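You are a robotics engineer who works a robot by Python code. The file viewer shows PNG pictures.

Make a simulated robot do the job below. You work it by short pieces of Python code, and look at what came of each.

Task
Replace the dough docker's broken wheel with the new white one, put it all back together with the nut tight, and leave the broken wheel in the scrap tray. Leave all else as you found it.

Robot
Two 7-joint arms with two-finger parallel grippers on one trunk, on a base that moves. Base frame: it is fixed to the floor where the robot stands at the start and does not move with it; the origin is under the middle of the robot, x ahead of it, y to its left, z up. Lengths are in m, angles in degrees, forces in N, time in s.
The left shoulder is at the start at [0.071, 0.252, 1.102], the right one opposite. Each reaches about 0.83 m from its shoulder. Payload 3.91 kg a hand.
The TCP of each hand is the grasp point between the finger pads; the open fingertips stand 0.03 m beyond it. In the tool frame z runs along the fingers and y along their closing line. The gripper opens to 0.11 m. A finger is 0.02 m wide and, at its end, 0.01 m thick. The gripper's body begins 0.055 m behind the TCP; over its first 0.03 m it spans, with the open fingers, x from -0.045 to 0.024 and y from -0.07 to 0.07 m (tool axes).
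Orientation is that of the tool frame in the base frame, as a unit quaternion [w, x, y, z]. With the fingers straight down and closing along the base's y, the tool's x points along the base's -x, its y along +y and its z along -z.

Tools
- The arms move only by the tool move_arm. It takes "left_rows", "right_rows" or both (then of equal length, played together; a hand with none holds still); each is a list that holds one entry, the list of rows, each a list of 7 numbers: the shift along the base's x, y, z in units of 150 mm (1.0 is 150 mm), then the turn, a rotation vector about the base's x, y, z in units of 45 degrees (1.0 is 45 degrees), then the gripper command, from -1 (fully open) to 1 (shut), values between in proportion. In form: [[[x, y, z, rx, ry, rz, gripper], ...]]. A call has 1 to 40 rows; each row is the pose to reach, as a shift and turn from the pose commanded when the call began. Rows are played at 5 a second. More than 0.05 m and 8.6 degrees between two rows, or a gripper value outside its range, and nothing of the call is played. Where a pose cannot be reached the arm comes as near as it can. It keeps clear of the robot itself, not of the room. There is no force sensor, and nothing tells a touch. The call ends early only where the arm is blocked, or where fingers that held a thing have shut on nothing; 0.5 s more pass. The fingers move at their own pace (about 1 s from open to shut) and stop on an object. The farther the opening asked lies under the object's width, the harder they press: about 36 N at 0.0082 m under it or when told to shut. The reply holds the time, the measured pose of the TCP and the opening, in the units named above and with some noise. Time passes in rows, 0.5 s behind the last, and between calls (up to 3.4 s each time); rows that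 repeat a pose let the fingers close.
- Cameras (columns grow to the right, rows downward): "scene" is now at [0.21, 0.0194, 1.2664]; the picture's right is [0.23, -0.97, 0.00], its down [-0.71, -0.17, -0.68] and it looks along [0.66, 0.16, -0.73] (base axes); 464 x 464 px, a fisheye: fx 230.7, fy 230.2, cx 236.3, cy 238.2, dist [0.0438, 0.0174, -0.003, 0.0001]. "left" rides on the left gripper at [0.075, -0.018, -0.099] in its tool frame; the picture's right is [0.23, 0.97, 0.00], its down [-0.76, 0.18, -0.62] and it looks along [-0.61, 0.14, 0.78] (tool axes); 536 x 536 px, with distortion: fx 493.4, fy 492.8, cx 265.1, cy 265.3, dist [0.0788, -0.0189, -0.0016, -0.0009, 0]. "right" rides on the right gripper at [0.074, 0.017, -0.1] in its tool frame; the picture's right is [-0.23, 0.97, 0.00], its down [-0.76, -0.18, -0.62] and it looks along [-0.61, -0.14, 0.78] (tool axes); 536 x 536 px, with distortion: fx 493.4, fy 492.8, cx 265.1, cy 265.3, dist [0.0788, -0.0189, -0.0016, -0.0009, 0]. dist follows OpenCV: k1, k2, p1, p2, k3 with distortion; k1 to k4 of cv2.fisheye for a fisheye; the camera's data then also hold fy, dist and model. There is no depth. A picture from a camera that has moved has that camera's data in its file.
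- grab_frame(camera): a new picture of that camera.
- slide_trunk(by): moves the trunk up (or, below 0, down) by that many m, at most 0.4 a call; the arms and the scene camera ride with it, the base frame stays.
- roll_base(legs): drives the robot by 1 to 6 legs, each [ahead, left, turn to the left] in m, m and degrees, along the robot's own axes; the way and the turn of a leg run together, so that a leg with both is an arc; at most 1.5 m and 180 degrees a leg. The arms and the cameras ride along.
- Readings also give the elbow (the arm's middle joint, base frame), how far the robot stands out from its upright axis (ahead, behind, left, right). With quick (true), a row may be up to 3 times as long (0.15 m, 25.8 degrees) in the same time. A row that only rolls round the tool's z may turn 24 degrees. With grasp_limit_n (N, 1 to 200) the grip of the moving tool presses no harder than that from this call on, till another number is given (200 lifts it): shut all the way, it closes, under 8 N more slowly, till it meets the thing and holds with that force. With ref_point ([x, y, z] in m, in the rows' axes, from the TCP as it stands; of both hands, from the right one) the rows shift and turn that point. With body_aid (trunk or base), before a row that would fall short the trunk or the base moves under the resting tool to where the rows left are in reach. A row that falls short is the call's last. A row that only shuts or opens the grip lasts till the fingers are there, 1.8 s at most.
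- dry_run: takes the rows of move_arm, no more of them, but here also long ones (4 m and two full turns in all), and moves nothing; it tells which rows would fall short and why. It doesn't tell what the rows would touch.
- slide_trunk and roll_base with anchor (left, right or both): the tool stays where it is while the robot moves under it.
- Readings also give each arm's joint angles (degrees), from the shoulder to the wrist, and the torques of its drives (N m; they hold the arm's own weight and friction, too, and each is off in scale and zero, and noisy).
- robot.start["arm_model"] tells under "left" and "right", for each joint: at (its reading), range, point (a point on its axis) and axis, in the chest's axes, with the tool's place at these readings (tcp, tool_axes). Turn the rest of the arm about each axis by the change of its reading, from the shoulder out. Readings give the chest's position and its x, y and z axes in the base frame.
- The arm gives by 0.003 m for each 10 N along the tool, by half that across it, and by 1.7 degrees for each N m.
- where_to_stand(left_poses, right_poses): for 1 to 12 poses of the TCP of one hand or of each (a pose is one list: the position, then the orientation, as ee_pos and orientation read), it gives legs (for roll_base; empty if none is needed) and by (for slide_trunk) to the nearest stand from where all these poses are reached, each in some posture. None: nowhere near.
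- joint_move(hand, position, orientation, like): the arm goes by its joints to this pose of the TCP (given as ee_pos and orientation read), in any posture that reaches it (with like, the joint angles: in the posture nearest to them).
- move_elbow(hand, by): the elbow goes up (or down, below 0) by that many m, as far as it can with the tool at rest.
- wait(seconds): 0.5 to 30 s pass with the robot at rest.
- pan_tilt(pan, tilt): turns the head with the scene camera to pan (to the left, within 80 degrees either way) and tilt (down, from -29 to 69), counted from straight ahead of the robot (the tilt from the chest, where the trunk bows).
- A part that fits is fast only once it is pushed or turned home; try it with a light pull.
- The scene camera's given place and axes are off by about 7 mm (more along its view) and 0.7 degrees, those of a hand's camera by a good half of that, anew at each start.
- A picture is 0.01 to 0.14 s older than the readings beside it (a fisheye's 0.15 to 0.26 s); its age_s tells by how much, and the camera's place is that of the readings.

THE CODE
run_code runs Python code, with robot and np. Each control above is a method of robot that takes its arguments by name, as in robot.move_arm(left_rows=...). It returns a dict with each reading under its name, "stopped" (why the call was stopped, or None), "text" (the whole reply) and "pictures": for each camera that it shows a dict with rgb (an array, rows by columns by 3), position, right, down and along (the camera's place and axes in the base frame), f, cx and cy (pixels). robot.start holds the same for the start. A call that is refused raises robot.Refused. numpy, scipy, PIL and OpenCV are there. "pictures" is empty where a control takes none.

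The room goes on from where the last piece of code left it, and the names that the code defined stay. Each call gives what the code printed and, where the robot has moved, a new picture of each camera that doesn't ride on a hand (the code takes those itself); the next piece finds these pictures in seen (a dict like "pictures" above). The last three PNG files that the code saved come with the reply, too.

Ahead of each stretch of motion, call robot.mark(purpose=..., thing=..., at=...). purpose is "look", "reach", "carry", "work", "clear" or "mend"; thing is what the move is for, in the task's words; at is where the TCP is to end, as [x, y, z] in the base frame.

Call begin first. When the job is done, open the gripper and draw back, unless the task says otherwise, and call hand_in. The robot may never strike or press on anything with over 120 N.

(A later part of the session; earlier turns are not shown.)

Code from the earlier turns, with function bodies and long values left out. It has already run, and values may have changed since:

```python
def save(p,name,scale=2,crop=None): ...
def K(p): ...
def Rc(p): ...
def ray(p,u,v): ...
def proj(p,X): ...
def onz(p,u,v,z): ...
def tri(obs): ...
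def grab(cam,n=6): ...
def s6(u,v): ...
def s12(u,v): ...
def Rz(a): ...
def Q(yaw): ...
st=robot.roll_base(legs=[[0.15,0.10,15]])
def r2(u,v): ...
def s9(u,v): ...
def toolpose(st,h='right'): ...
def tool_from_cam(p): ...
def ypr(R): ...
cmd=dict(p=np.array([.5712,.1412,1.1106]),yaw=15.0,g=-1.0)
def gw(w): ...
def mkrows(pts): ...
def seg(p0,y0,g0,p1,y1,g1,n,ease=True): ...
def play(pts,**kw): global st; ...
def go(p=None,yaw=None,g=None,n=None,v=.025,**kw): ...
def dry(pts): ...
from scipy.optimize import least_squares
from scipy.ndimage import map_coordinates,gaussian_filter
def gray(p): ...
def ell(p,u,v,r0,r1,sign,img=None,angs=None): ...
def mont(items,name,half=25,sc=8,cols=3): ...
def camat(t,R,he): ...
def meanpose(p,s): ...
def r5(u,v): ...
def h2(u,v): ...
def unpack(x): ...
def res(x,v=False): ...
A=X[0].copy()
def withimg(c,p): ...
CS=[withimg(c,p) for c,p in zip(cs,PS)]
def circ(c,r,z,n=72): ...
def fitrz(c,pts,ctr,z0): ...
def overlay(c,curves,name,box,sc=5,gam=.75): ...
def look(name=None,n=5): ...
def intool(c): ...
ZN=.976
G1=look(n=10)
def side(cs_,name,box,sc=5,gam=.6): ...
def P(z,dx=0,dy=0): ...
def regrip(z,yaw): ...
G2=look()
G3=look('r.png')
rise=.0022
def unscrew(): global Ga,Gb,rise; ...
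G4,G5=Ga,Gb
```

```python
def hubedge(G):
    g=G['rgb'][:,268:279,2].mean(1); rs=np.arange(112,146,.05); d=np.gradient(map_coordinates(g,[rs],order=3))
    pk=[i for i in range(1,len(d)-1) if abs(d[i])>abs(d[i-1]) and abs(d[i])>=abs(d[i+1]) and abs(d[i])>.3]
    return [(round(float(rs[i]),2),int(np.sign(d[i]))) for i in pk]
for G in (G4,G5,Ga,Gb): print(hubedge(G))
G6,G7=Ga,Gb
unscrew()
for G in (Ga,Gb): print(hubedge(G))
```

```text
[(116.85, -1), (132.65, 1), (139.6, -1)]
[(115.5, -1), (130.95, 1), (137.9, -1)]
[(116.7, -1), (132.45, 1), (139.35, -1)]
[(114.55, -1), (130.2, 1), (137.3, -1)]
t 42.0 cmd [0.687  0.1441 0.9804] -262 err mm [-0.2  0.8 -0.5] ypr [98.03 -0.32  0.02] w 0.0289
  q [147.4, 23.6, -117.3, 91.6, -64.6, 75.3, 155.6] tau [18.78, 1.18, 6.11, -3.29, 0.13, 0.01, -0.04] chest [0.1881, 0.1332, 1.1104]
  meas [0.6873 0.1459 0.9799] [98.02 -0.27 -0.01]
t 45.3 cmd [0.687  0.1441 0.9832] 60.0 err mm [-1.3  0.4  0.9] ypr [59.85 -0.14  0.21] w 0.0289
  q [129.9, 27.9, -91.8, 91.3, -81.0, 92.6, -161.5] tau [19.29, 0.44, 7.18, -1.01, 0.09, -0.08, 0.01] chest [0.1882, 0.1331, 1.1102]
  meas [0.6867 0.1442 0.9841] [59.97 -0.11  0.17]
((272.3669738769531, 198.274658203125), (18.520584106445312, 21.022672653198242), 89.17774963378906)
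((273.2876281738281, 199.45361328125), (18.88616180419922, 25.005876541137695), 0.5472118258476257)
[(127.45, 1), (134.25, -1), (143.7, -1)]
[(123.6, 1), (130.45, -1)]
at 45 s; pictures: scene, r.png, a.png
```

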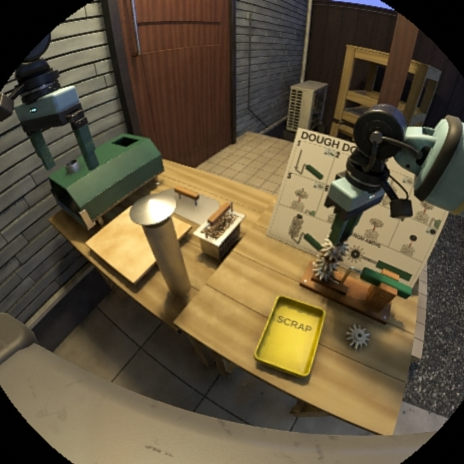

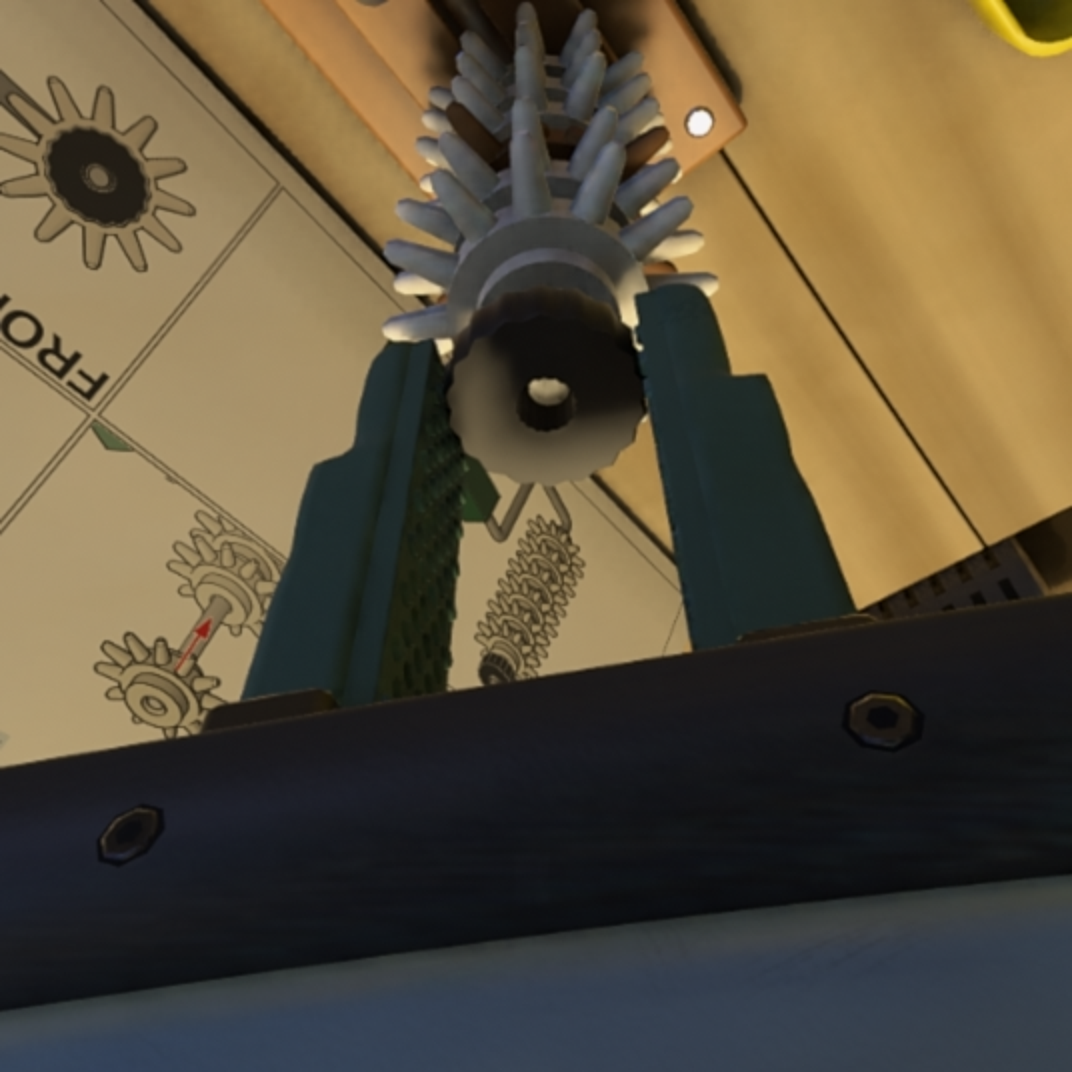

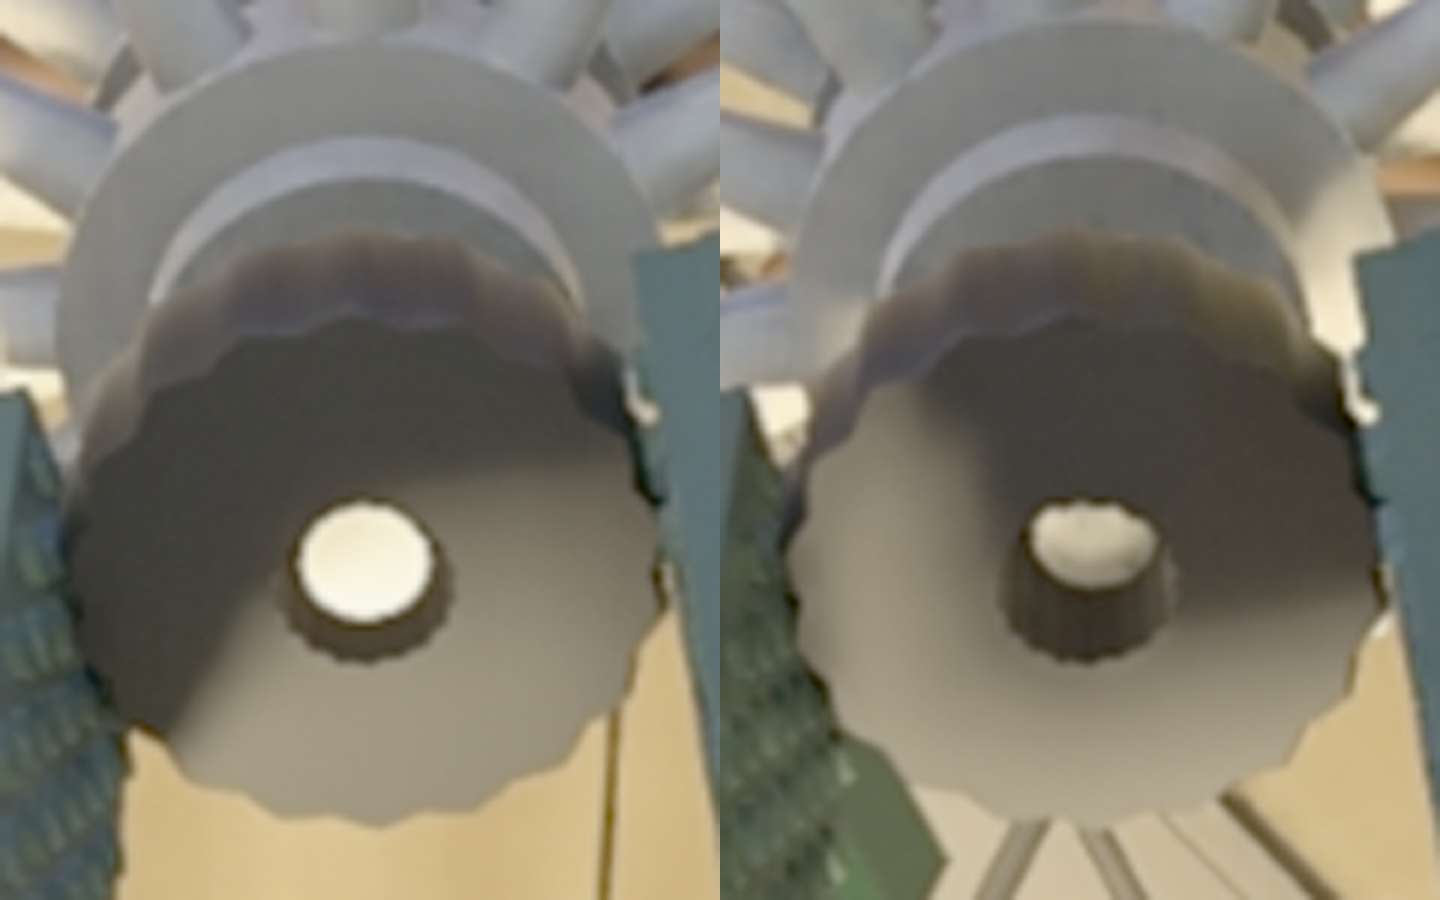

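```python
G8,G9=Ga,Gb
seams={'A':[(CS[2],199,42),(CS[2],128,495),(CS[3],2,346),(CS[3],230,386),(CS[3],590,450),(CS[3],848,492),(CS[4],970,343),(CS[4],943,420),(CS[0],541,245),(CS[0],1070,160)],
 'B':[(CS[4],610,400),(CS[4],588,650),(CS[3],2,6),(CS[3],390,95),(CS[2],410,468),(CS[2],372,572),(CS[1],2,158),(CS[1],70,166),(CS[1],645,239),(CS[1],920,266),(G1,733,143),(G1,1045,528)]}
for k,Ls in seams.items():
    def f(x):
        Q_=np.array([onz(c,*h2(u,v),x[0]) for c,u,v in Ls]); return (Q_[:,0]-x[1]-x[2]*Q_[:,1])*1e3
    s_=least_squares(f,[.8,.6,0]); print(k,s_.x,np.round(s_.fun,1))
print('tray',[onz(CS[3],*h2(u,v),.83) for u,v in [(283,325),(596,340),(560,638),(310,625)]])
robot.mark(purpose='carry',thing='the nut',at=list(P(ZN+.024)))
go(P(ZN+.024),n=4)
G10=look('r.png')
```

```text
A [0.7978 0.5254 0.0781] [-0.3  0.3  0.1  0.3 -0.5  0.1 -0.1 -0.  -0.1  0.2]
B [0.7981 0.6454 0.0798] [ 0.2  0.1 -0.5  0.1 -0.3  0.5  0.  -0.5  0.4 -0.3  0.1  0.1]
tray [array([0.5916, 0.2196, 0.83  ]), array([0.5994, 0.1129, 0.83  ]), array([0.4549, 0.1052, 0.83  ]), array([0.4496, 0.2133, 0.83  ])]
t 46.4 cmd [0.687  0.1441 1.    ] 60.0 err mm [-0.3 -0.8  0.1] ypr [59.85 -0.04  0.16] w 0.0289
  q [131.1, 27.7, -90.9, 90.7, -79.8, 94.2, -161.5] tau [20.37, 0.87, 7.25, -1.47, 0.24, 0.08, 0.0] chest [0.1881, 0.1332, 1.1102]
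  meas [0.6872 0.1438 1.0005] [59.88 -0.05  0.13]
at 46 s; pictures: scene, r.png
```

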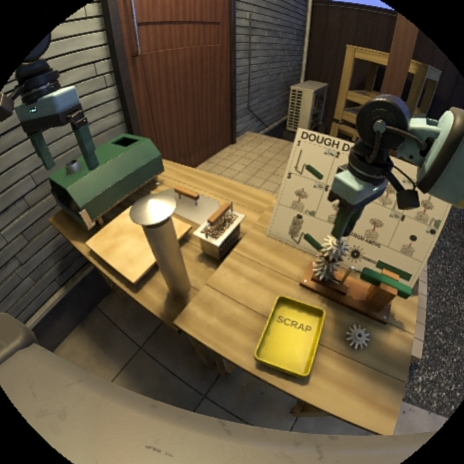

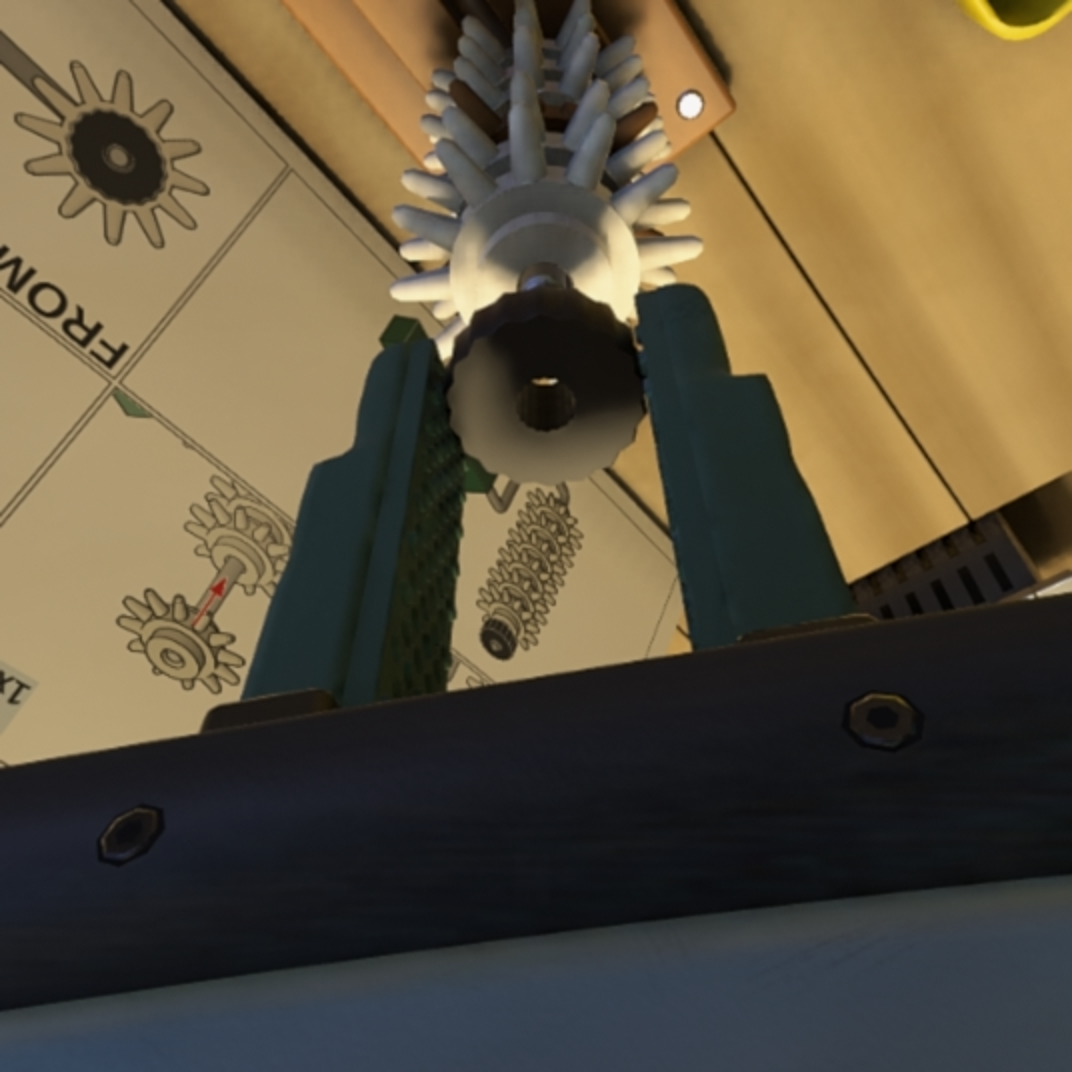

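```python
ZT=.798
def path(wps,yaw=None,g=None,vmax=.035,v0=.012,v1=.006,rad=.04,yr=(0,1),gr=(0,1),acc=.012):
    W=[cmd['p']]+[np.array(w,float) for w in wps]; yaw=cmd['yaw'] if yaw is None else yaw; g=cmd['g'] if g is None else g
    D=[W[0]]
    for i in range(1,len(W)-1):
        a,b,c=W[i-1],W[i],W[i+1]; la,lc=np.linalg.norm(a-b),np.linalg.norm(c-b)
        p0=b+(a-b)/la*min(rad,la/2); p2=b+(c-b)/lc*min(rad,lc/2)
        D+=[(1-s)**2*p0+2*s*(1-s)*b+s*s*p2 for s in np.linspace(0,1,15)]
    D=np.array(D+[W[-1]]); S=np.r_[0,np.cumsum(np.linalg.norm(np.diff(D,axis=0),axis=1)+1e-9)]; L=S[-1]
    ss=np.linspace(0,L,600); v=np.minimum(vmax,np.minimum(np.sqrt(v0**2/4+acc*ss),np.sqrt(v1**2/4+acc*.6*(L-ss))))
    dy=abs(yaw-cmd['yaw'])
    if dy>0: v=np.where((ss>=yr[0]*L)&(ss<=yr[1]*L),np.minimum(v,8.2/dy*(yr[1]-yr[0])*L),v)
    T=np.r_[0,np.cumsum(np.diff(ss)/v[1:])]; n=int(np.ceil(T[-1])); o=[]
    for t in np.linspace(0,T[-1],n+1)[1:]:
        s=np.interp(t,T,ss); f=s/L
        o.append((np.array([np.interp(s,S,D[:,k]) for k in range(3)]),float(np.interp(f,yr,[cmd['yaw'],yaw])),float(np.interp(f,gr,[cmd['g'],g]))))
    return o
NUT=np.array([.69,.29,ZT+.0335])
pts=path([[.69,.29,1.01],NUT],rad=.07); print(len(pts)); dry(pts)
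robot.mark(purpose='carry',thing='the nut',at=list(NUT))
play(pts); N0=look('r.png')
```

```text
15
every row is in reach
t 49.7 cmd [0.69   0.29   0.8315] 60.0 err mm [0.9 0.6 0.2] ypr [59.85 -0.04  0.16] w 0.0289
  q [115.7, 1.0, -98.7, 61.3, -89.3, 80.3, -164.3] tau [21.98, 0.54, 5.79, -0.06, 0.09, -0.09, 0.04] chest [0.1882, 0.134, 1.1108]
  meas [0.6908 0.2914 0.8317] [59.85 -0.06  0.14]
at 50 s; pictures: scene, r.png
```

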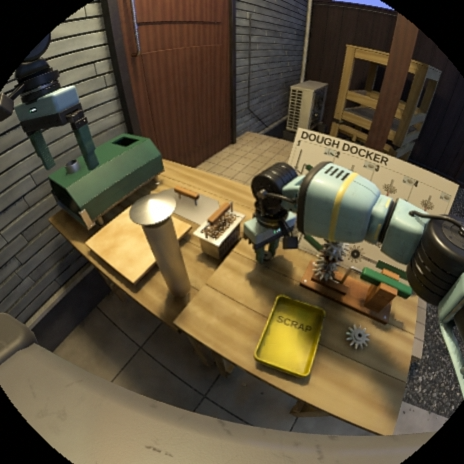

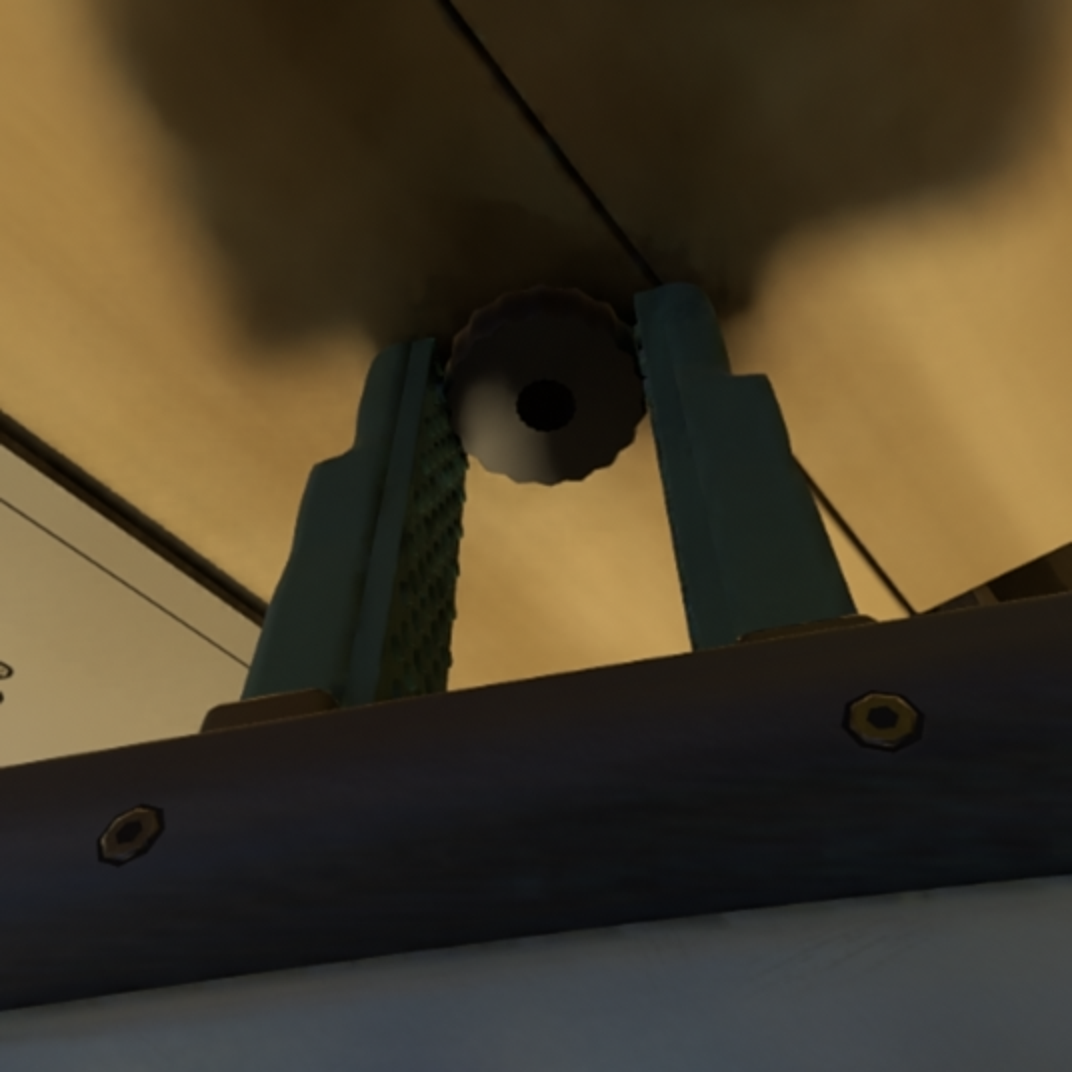

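```python
T10=intool(G10)
side([G10,N0],'a.png',(250,180,296,225),16,.45)
print(st['right_elbow'])
for z in (.794,.798,.802):
    Q_=np.array([onz(N0,*h2(u,v),z) for u,v in [(445,1),(660,283),(795,460),(915,612)]]); print(z,(Q_[:,0]-.6454-.0798*Q_[:,1])*1e3)
e_,_=ell(N0,272,202,10,17,1); print(e_)
print([onz(T10,*e_[0],z) for z in (.0182,.019)])
overlay(G10,[circ(A,.017,.9372),circ(A,.012,.9372),circ(A,.012,.9422),circ(A,.0046,.9422)],'b.png',(215,80,330,170),9)
```

```text
[0.5858, 0.0024, 1.0754]
0.794 [1.9532 1.71   1.8839 1.7551]
0.798 [1.2409 1.0045 1.1735 1.0484]
0.802 [0.5286 0.2991 0.4632 0.3417]
((272.5421447753906, 202.3335723876953), (25.9057559967041, 29.87630271911621), 90.3360824584961)
[array([0.0014, 0.    , 0.0182]), array([ 0.0009, -0.0001,  0.019 ])]
at 50 s; pictures: a.png, b.png
```

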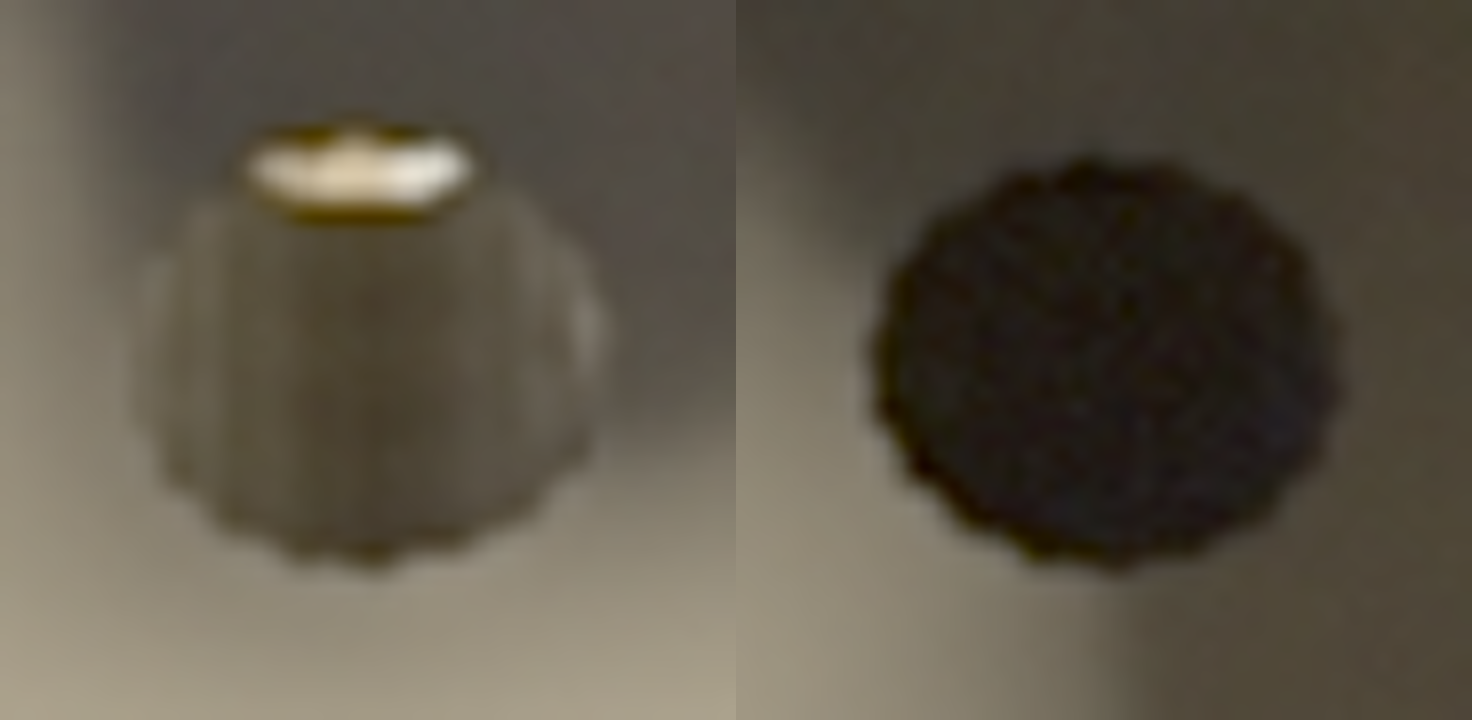

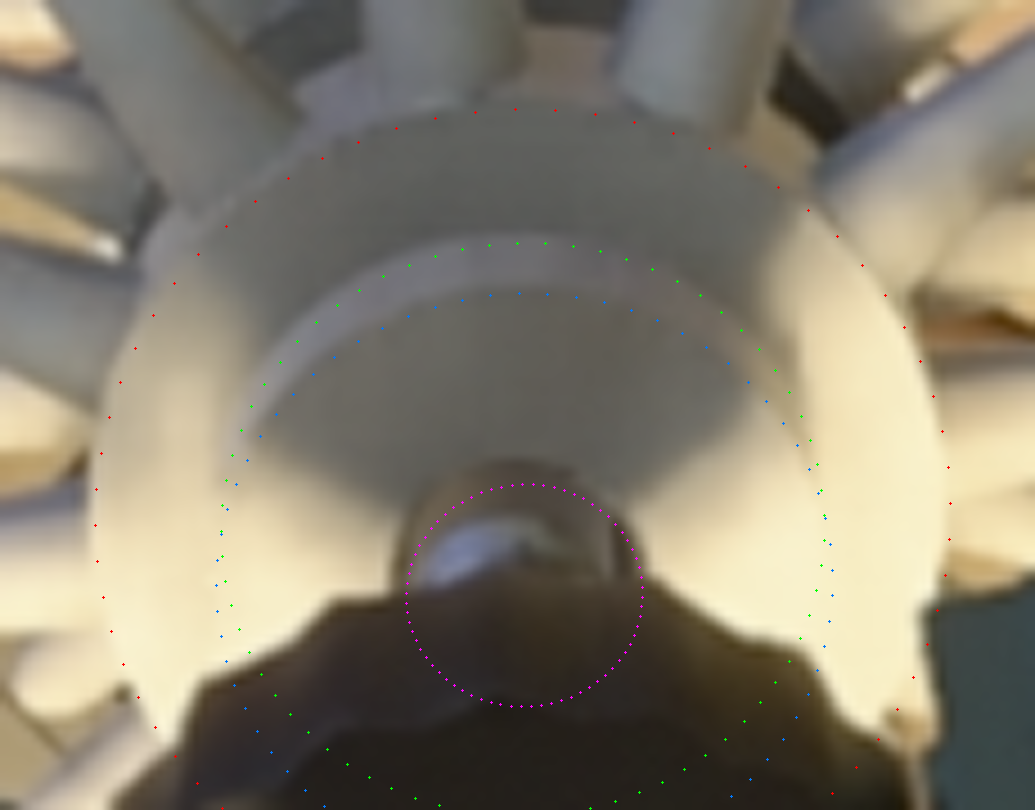

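```python
NUT[2]=.829
robot.mark(purpose='carry',thing='the nut',at=list(NUT))
play([(NUT,60,1),(NUT,60,gw(.044))]); N1=look()
print(ell(N1,272,202,10,17,1)[0])
robot.mark(purpose='reach',thing='the top white wheel',at=list(P(1.003)))
pts=path([[.69,.29,1.015],P(1.003)],yaw=10.5,g=gw(.072),rad=.06,yr=(.2,1),gr=(.15,.8))
play(pts); W0=look('r.png')
side([N0,N1],'a.png',(200,110,345,260),4,.5)
overlay(W0,[circ(A,.017,.9372),circ(A,.0031,.96),circ(A,.012,.9422),circ(A,.0046,.9422)],'b.png',(215,85,330,200),9)
```

```text
t 50.4 cmd [0.69  0.29  0.829] 60 err mm [-0.7  0.7  0. ] ypr [59.85 -0.04  0.16] w 0.0437
  q [115.6, 1.0, -98.8, 61.2, -89.4, 80.1, -164.4] tau [20.34, 0.16, 5.23, -0.55, 0.11, -0.09, 0.01] chest [0.188, 0.1339, 1.1109]
  meas [0.6892 0.2909 0.83  ] [59.88 -0.02  0.1 ]
((272.6220703125, 206.14712524414062), (25.99392318725586, 30.060791015625), 90.82300567626953)
t 53.9 cmd [0.687  0.1441 1.003 ] 10.5 err mm [-0.6  0.4 -0.7] ypr [10.67  0.14  0.22] w 0.073
  q [133.4, 27.5, -93.6, 90.4, -77.7, 92.7, -112.9] tau [19.58, 0.85, 7.09, -1.91, 0.18, 0.08, -0.05] chest [0.1882, 0.1339, 1.111]
  meas [0.6869 0.1444 1.0024] [10.7   0.16  0.17]
at 54 s; pictures: scene, r.png, a.png, b.png
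```

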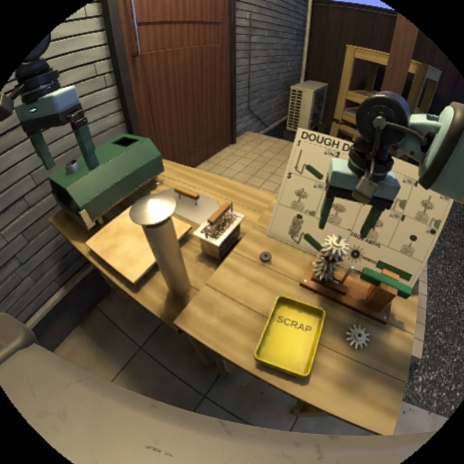

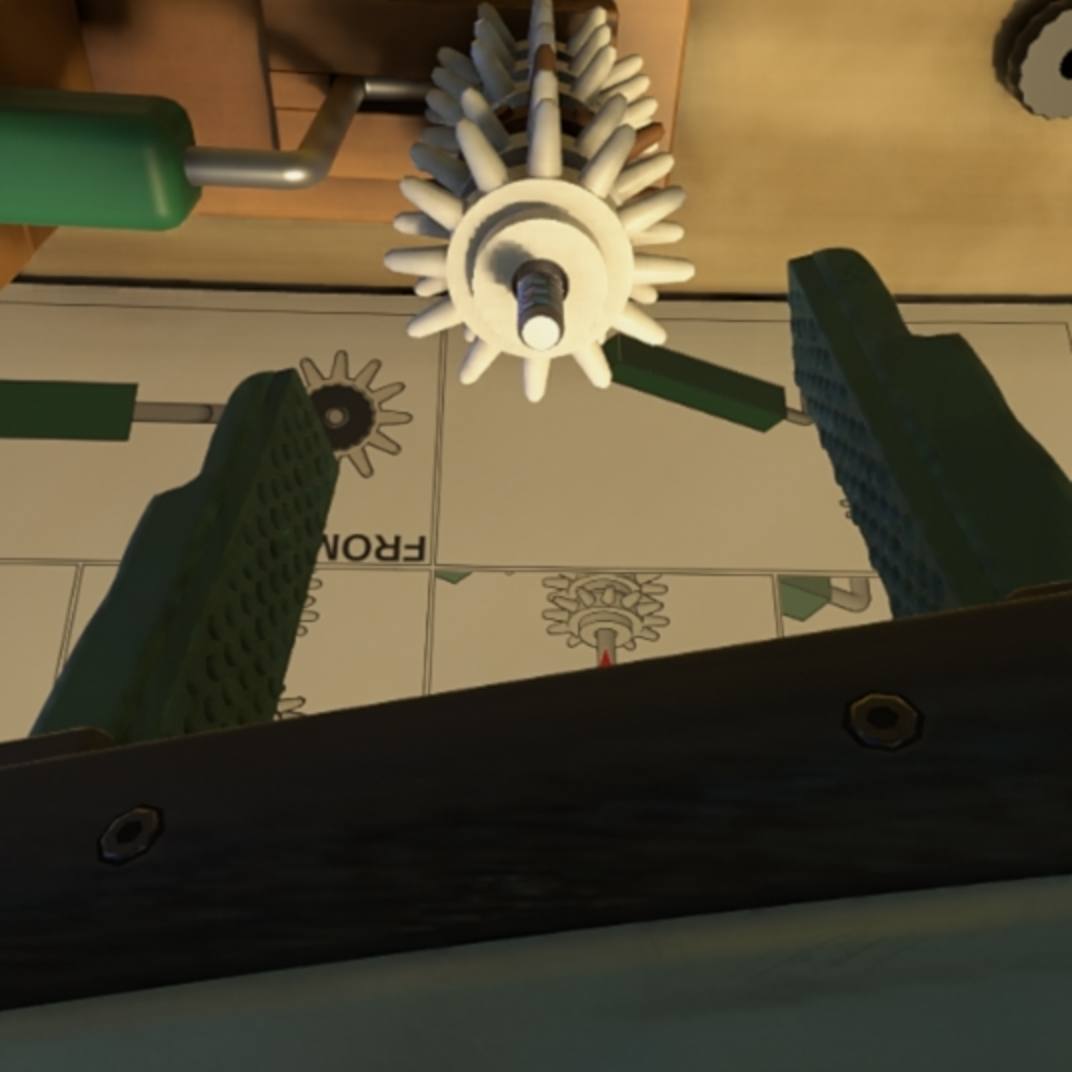

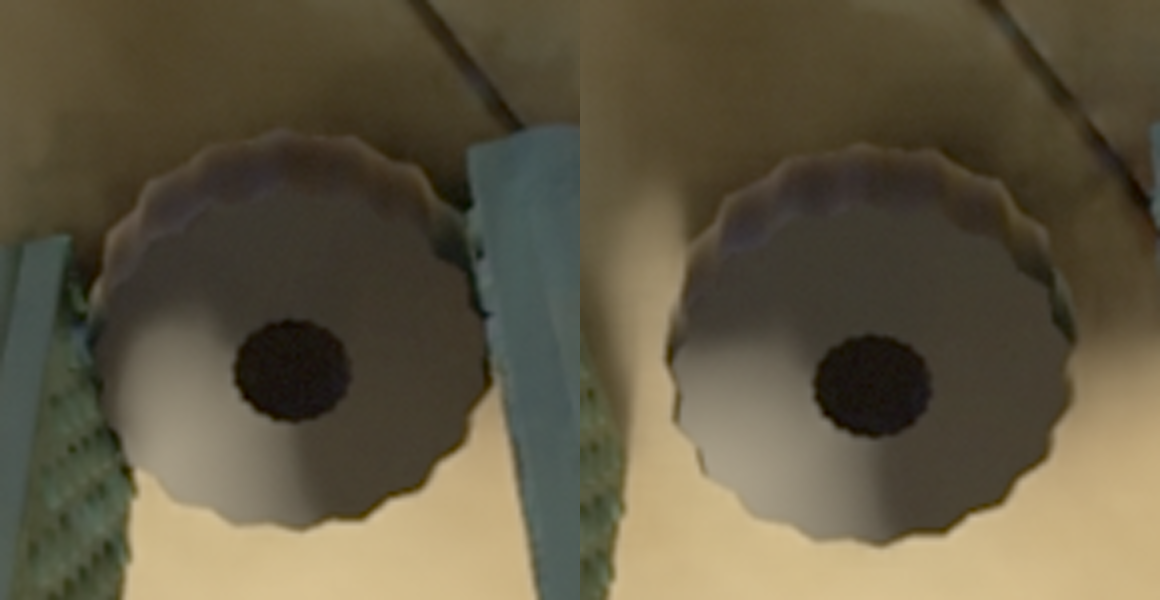

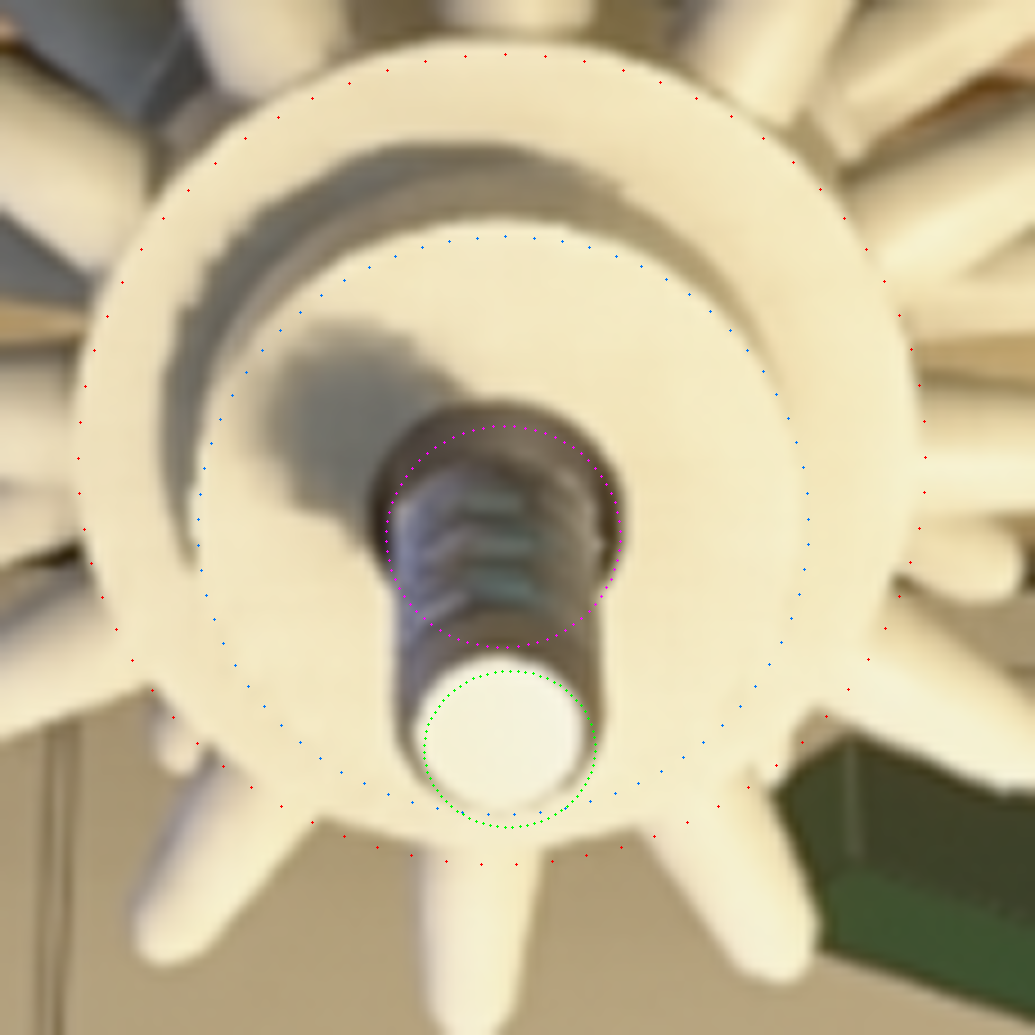

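```python
ZT=.7997
def fitwheel(c,tips,z):
    Q_=np.array([onz(c,*uv,z)[:2] for uv in tips]); m=Q_.mean(0)
    s=least_squares(lambda x:np.linalg.norm(Q_-x[:2],axis=1)*1e3-x[2]*1e3,[*m,.028]); ctr=s.x[:2]
    a=np.arctan2(*(Q_-ctr).T[::-1]); ph=np.degrees(np.angle(np.exp(12j*a).mean()))/12
    return ctr,s.x[2],ph,np.round(np.degrees(a),1)
print(fitwheel(W0,[h2(*x) for x in [(385,259),(403,183),(465,119),(630,125),(683,192),(694,271),(666,341),(604,387),(534,402),(464,383),(407,333)]],.9335))
ZW=.9575
robot.mark(purpose='reach',thing='the top white wheel',at=list(P(ZW)))
pts=path([P(ZW)],g=gw(.068)); pts.append((P(ZW),10.5,1.0))
play(pts,grasp_limit_n=15); W1=look('r.png')
```

```text
(array([0.6865, 0.1439]), np.float64(0.028431405250938877), np.float64(-4.739755317148955), array([ -95.5, -124.8, -156.2,  146.3,  116. ,   85.7,   55.9,   24.7,
         -4.7,  -34.5,  -65.1]))
t 56.6 cmd [0.687  0.1441 0.9575] 10.5 err mm [-0.5 -1.2  1.1] ypr [10.67  0.12  0.1 ] w 0.0548
  q [129.3, 28.0, -95.3, 92.1, -81.5, 89.0, -112.0] tau [19.97, 1.1, 6.96, -0.86, 0.19, -0.08, 0.01] chest [0.1882, 0.134, 1.111]
  meas [0.6874 0.1437 0.9582] [10.72  0.13  0.02]
at 57 s; pictures: scene, r.png
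```

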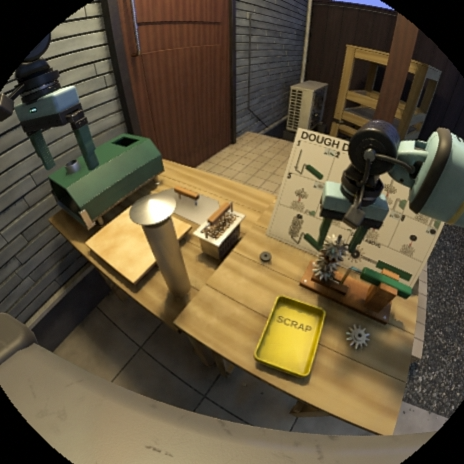

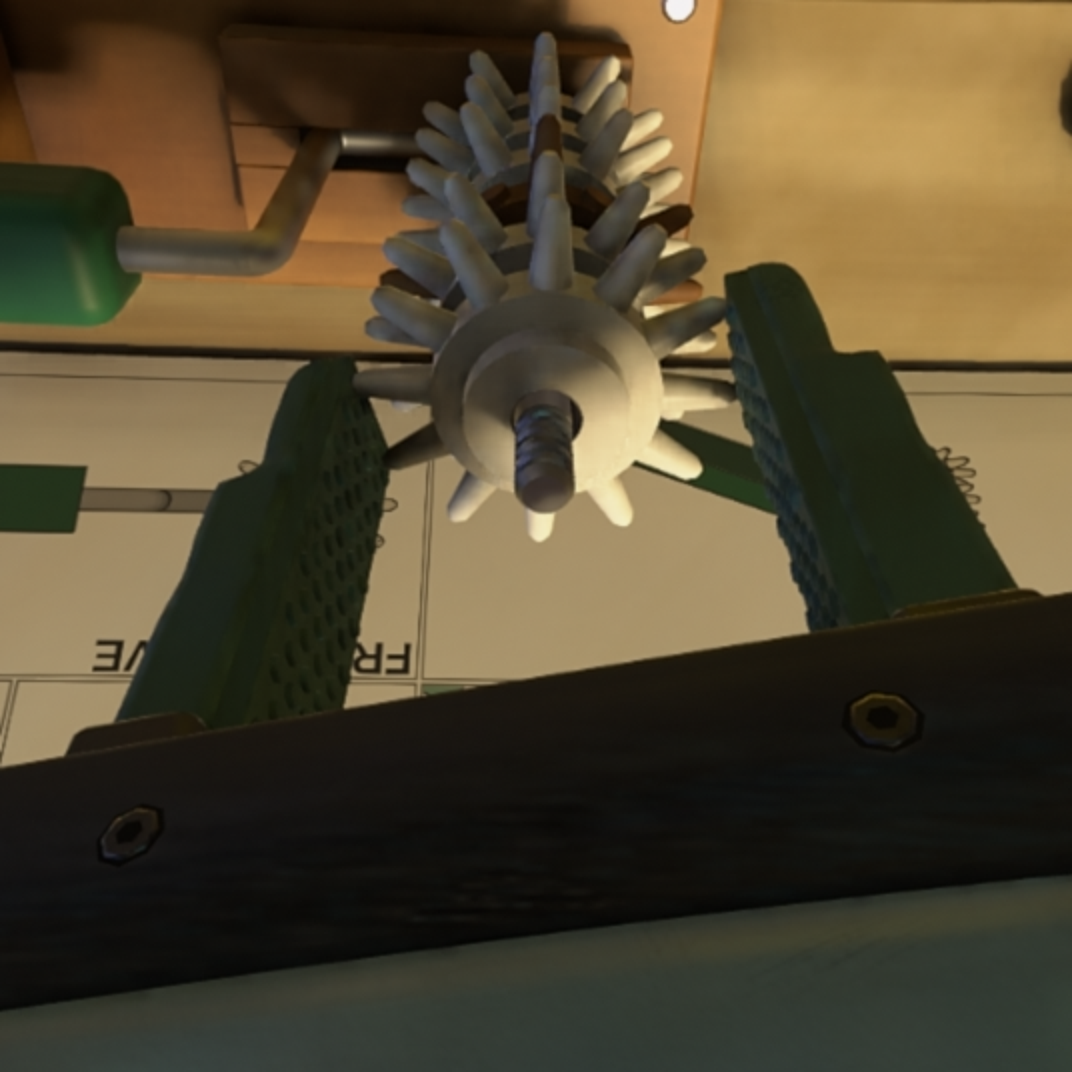

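```python
robot.mark(purpose='carry',thing='the top white wheel',at=list(P(1.003)))
play(path([P(1.003)],vmax=.013,v0=.006)); W2=look('r.png')
side([W1,W2],'a.png',(170,80,380,290),4,.7)
```

```text
t 58.1 cmd [0.687  0.1441 1.003 ] 10.5 err mm [-0.5 -0.   1. ] ypr [10.67  0.24  0.09] w 0.0548
  q [132.7, 27.5, -92.5, 90.2, -78.3, 93.4, -112.8] tau [19.61, 0.55, 6.93, -1.49, 0.16, 0.03, -0.02] chest [0.1882, 0.134, 1.111]
  meas [0.6872 0.1444 1.0038] [10.69  0.21  0.06]
at 58 s; pictures: scene, r.png, a.png
```

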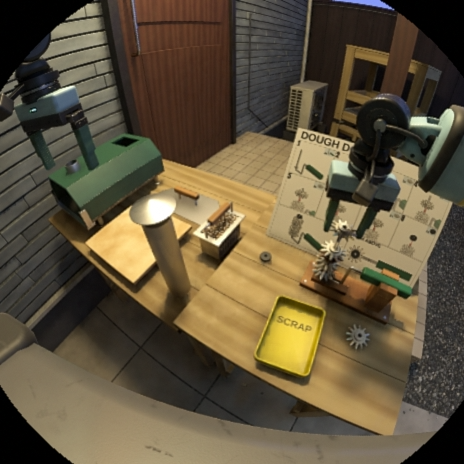

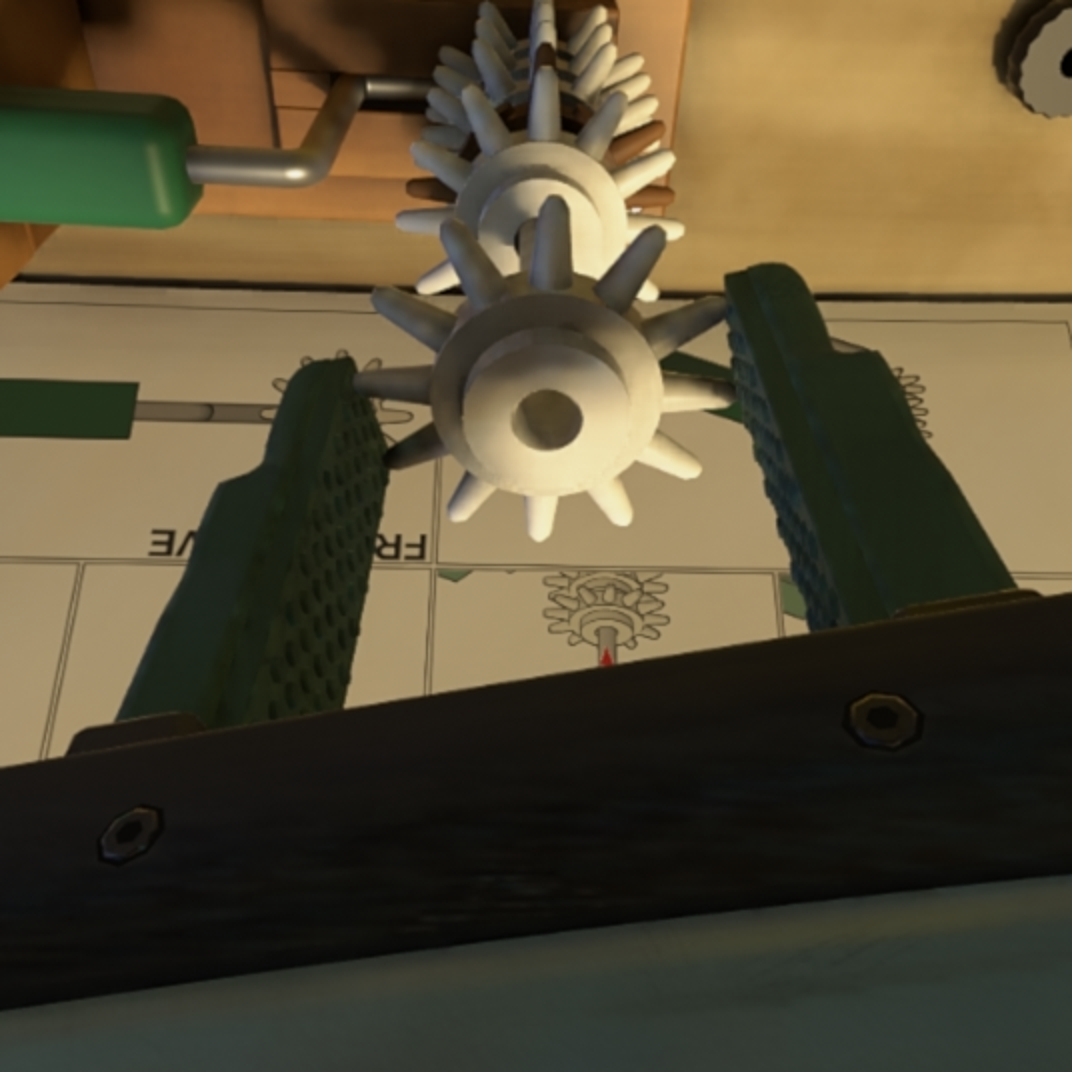

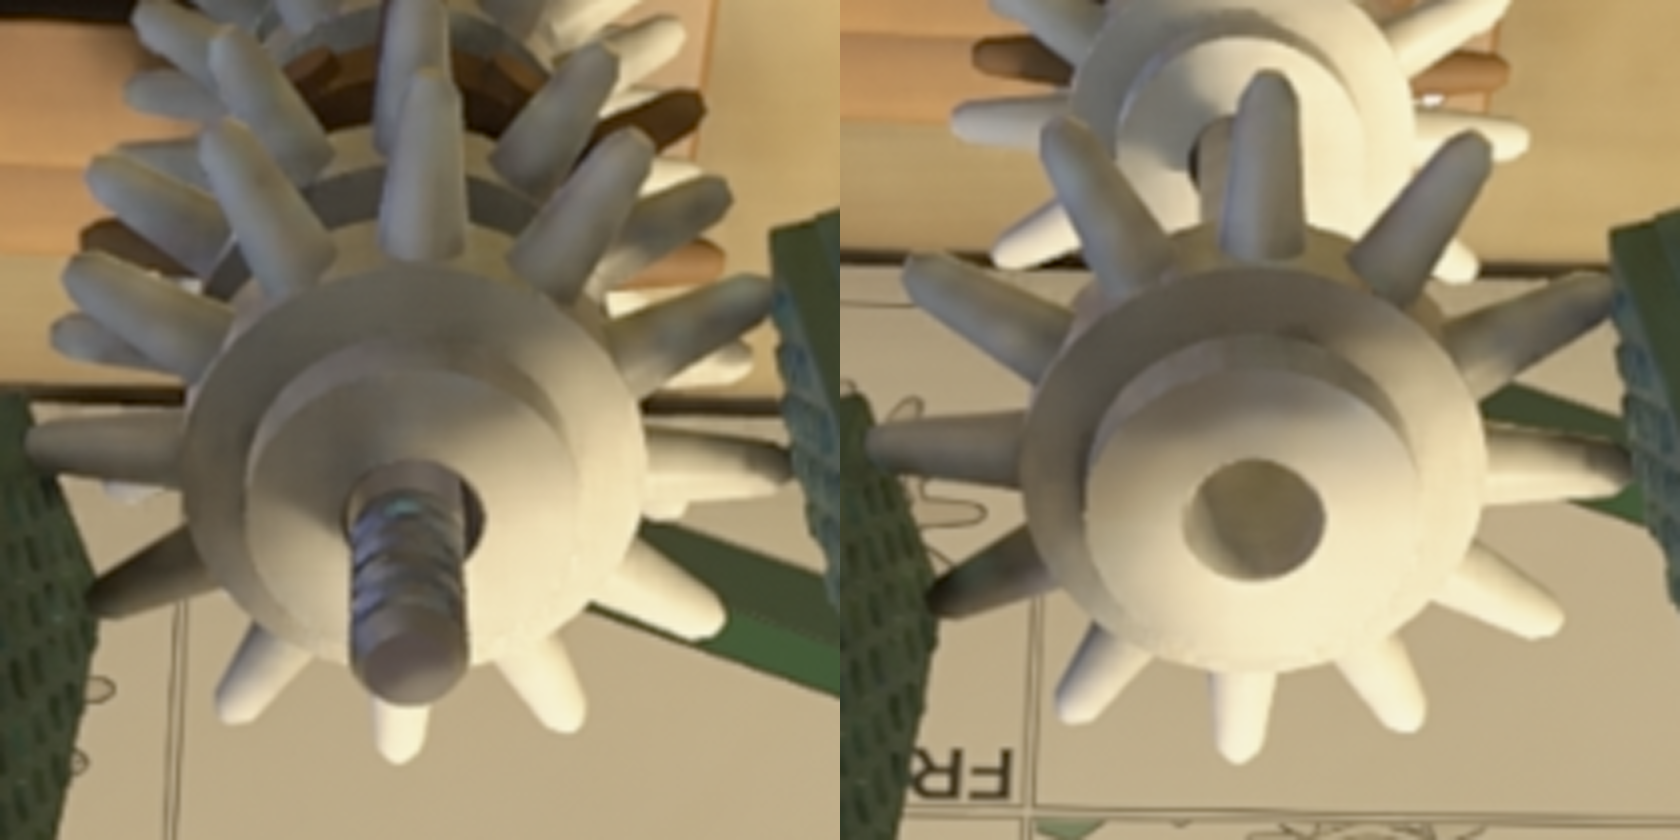

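```python
S_1=np.array([.535,.29,ZT+.033]); S_2=np.array([.612,.29,ZT+.033])
robot.mark(purpose='carry',thing='the top white wheel',at=list(S_1))
play(path([[S_1[0],S_1[1],1.0],S_1],rad=.08,vmax=.04)+[(S_1,10.5,gw(.068))]); W3=look()
side([W2,W3],'a.png',(170,80,380,290),3,.7)
robot.mark(purpose='reach',thing='the second white wheel',at=list(P(ZW-.018)))
play(path([[S_1[0],S_1[1],1.02],P(1.02),P(ZW-.018)],rad=.04,vmax=.04)); W4=look('r.png')
```

```text
t 61.8 cmd [0.535  0.29   0.8327] 10.5 err mm [-0.9  0.  -0.4] ypr [10.67  0.12  0.1 ] w 0.0678
  q [120.1, 2.5, -104.1, 93.6, -90.3, 75.9, -84.6] tau [18.24, 1.01, 6.93, -0.24, 0.17, -0.05, 0.0] chest [0.1876, 0.1332, 1.1122]
  meas [0.5351 0.2899 0.8322] [10.71  0.13  0.05]
t 66.0 cmd [0.687  0.1441 0.9395] 10.5 err mm [-1.3  0.5  0.2] ypr [10.67  0.24  0.09] w 0.0678
  q [127.1, 28.0, -95.8, 92.3, -83.4, 87.5, -111.9] tau [19.75, 1.42, 7.01, -0.67, 0.11, -0.06, 0.03] chest [0.1875, 0.1332, 1.1127]
  meas [0.6866 0.1445 0.9393] [10.71  0.23  0.05]
at 66 s; pictures: scene, a.png, r.png
```

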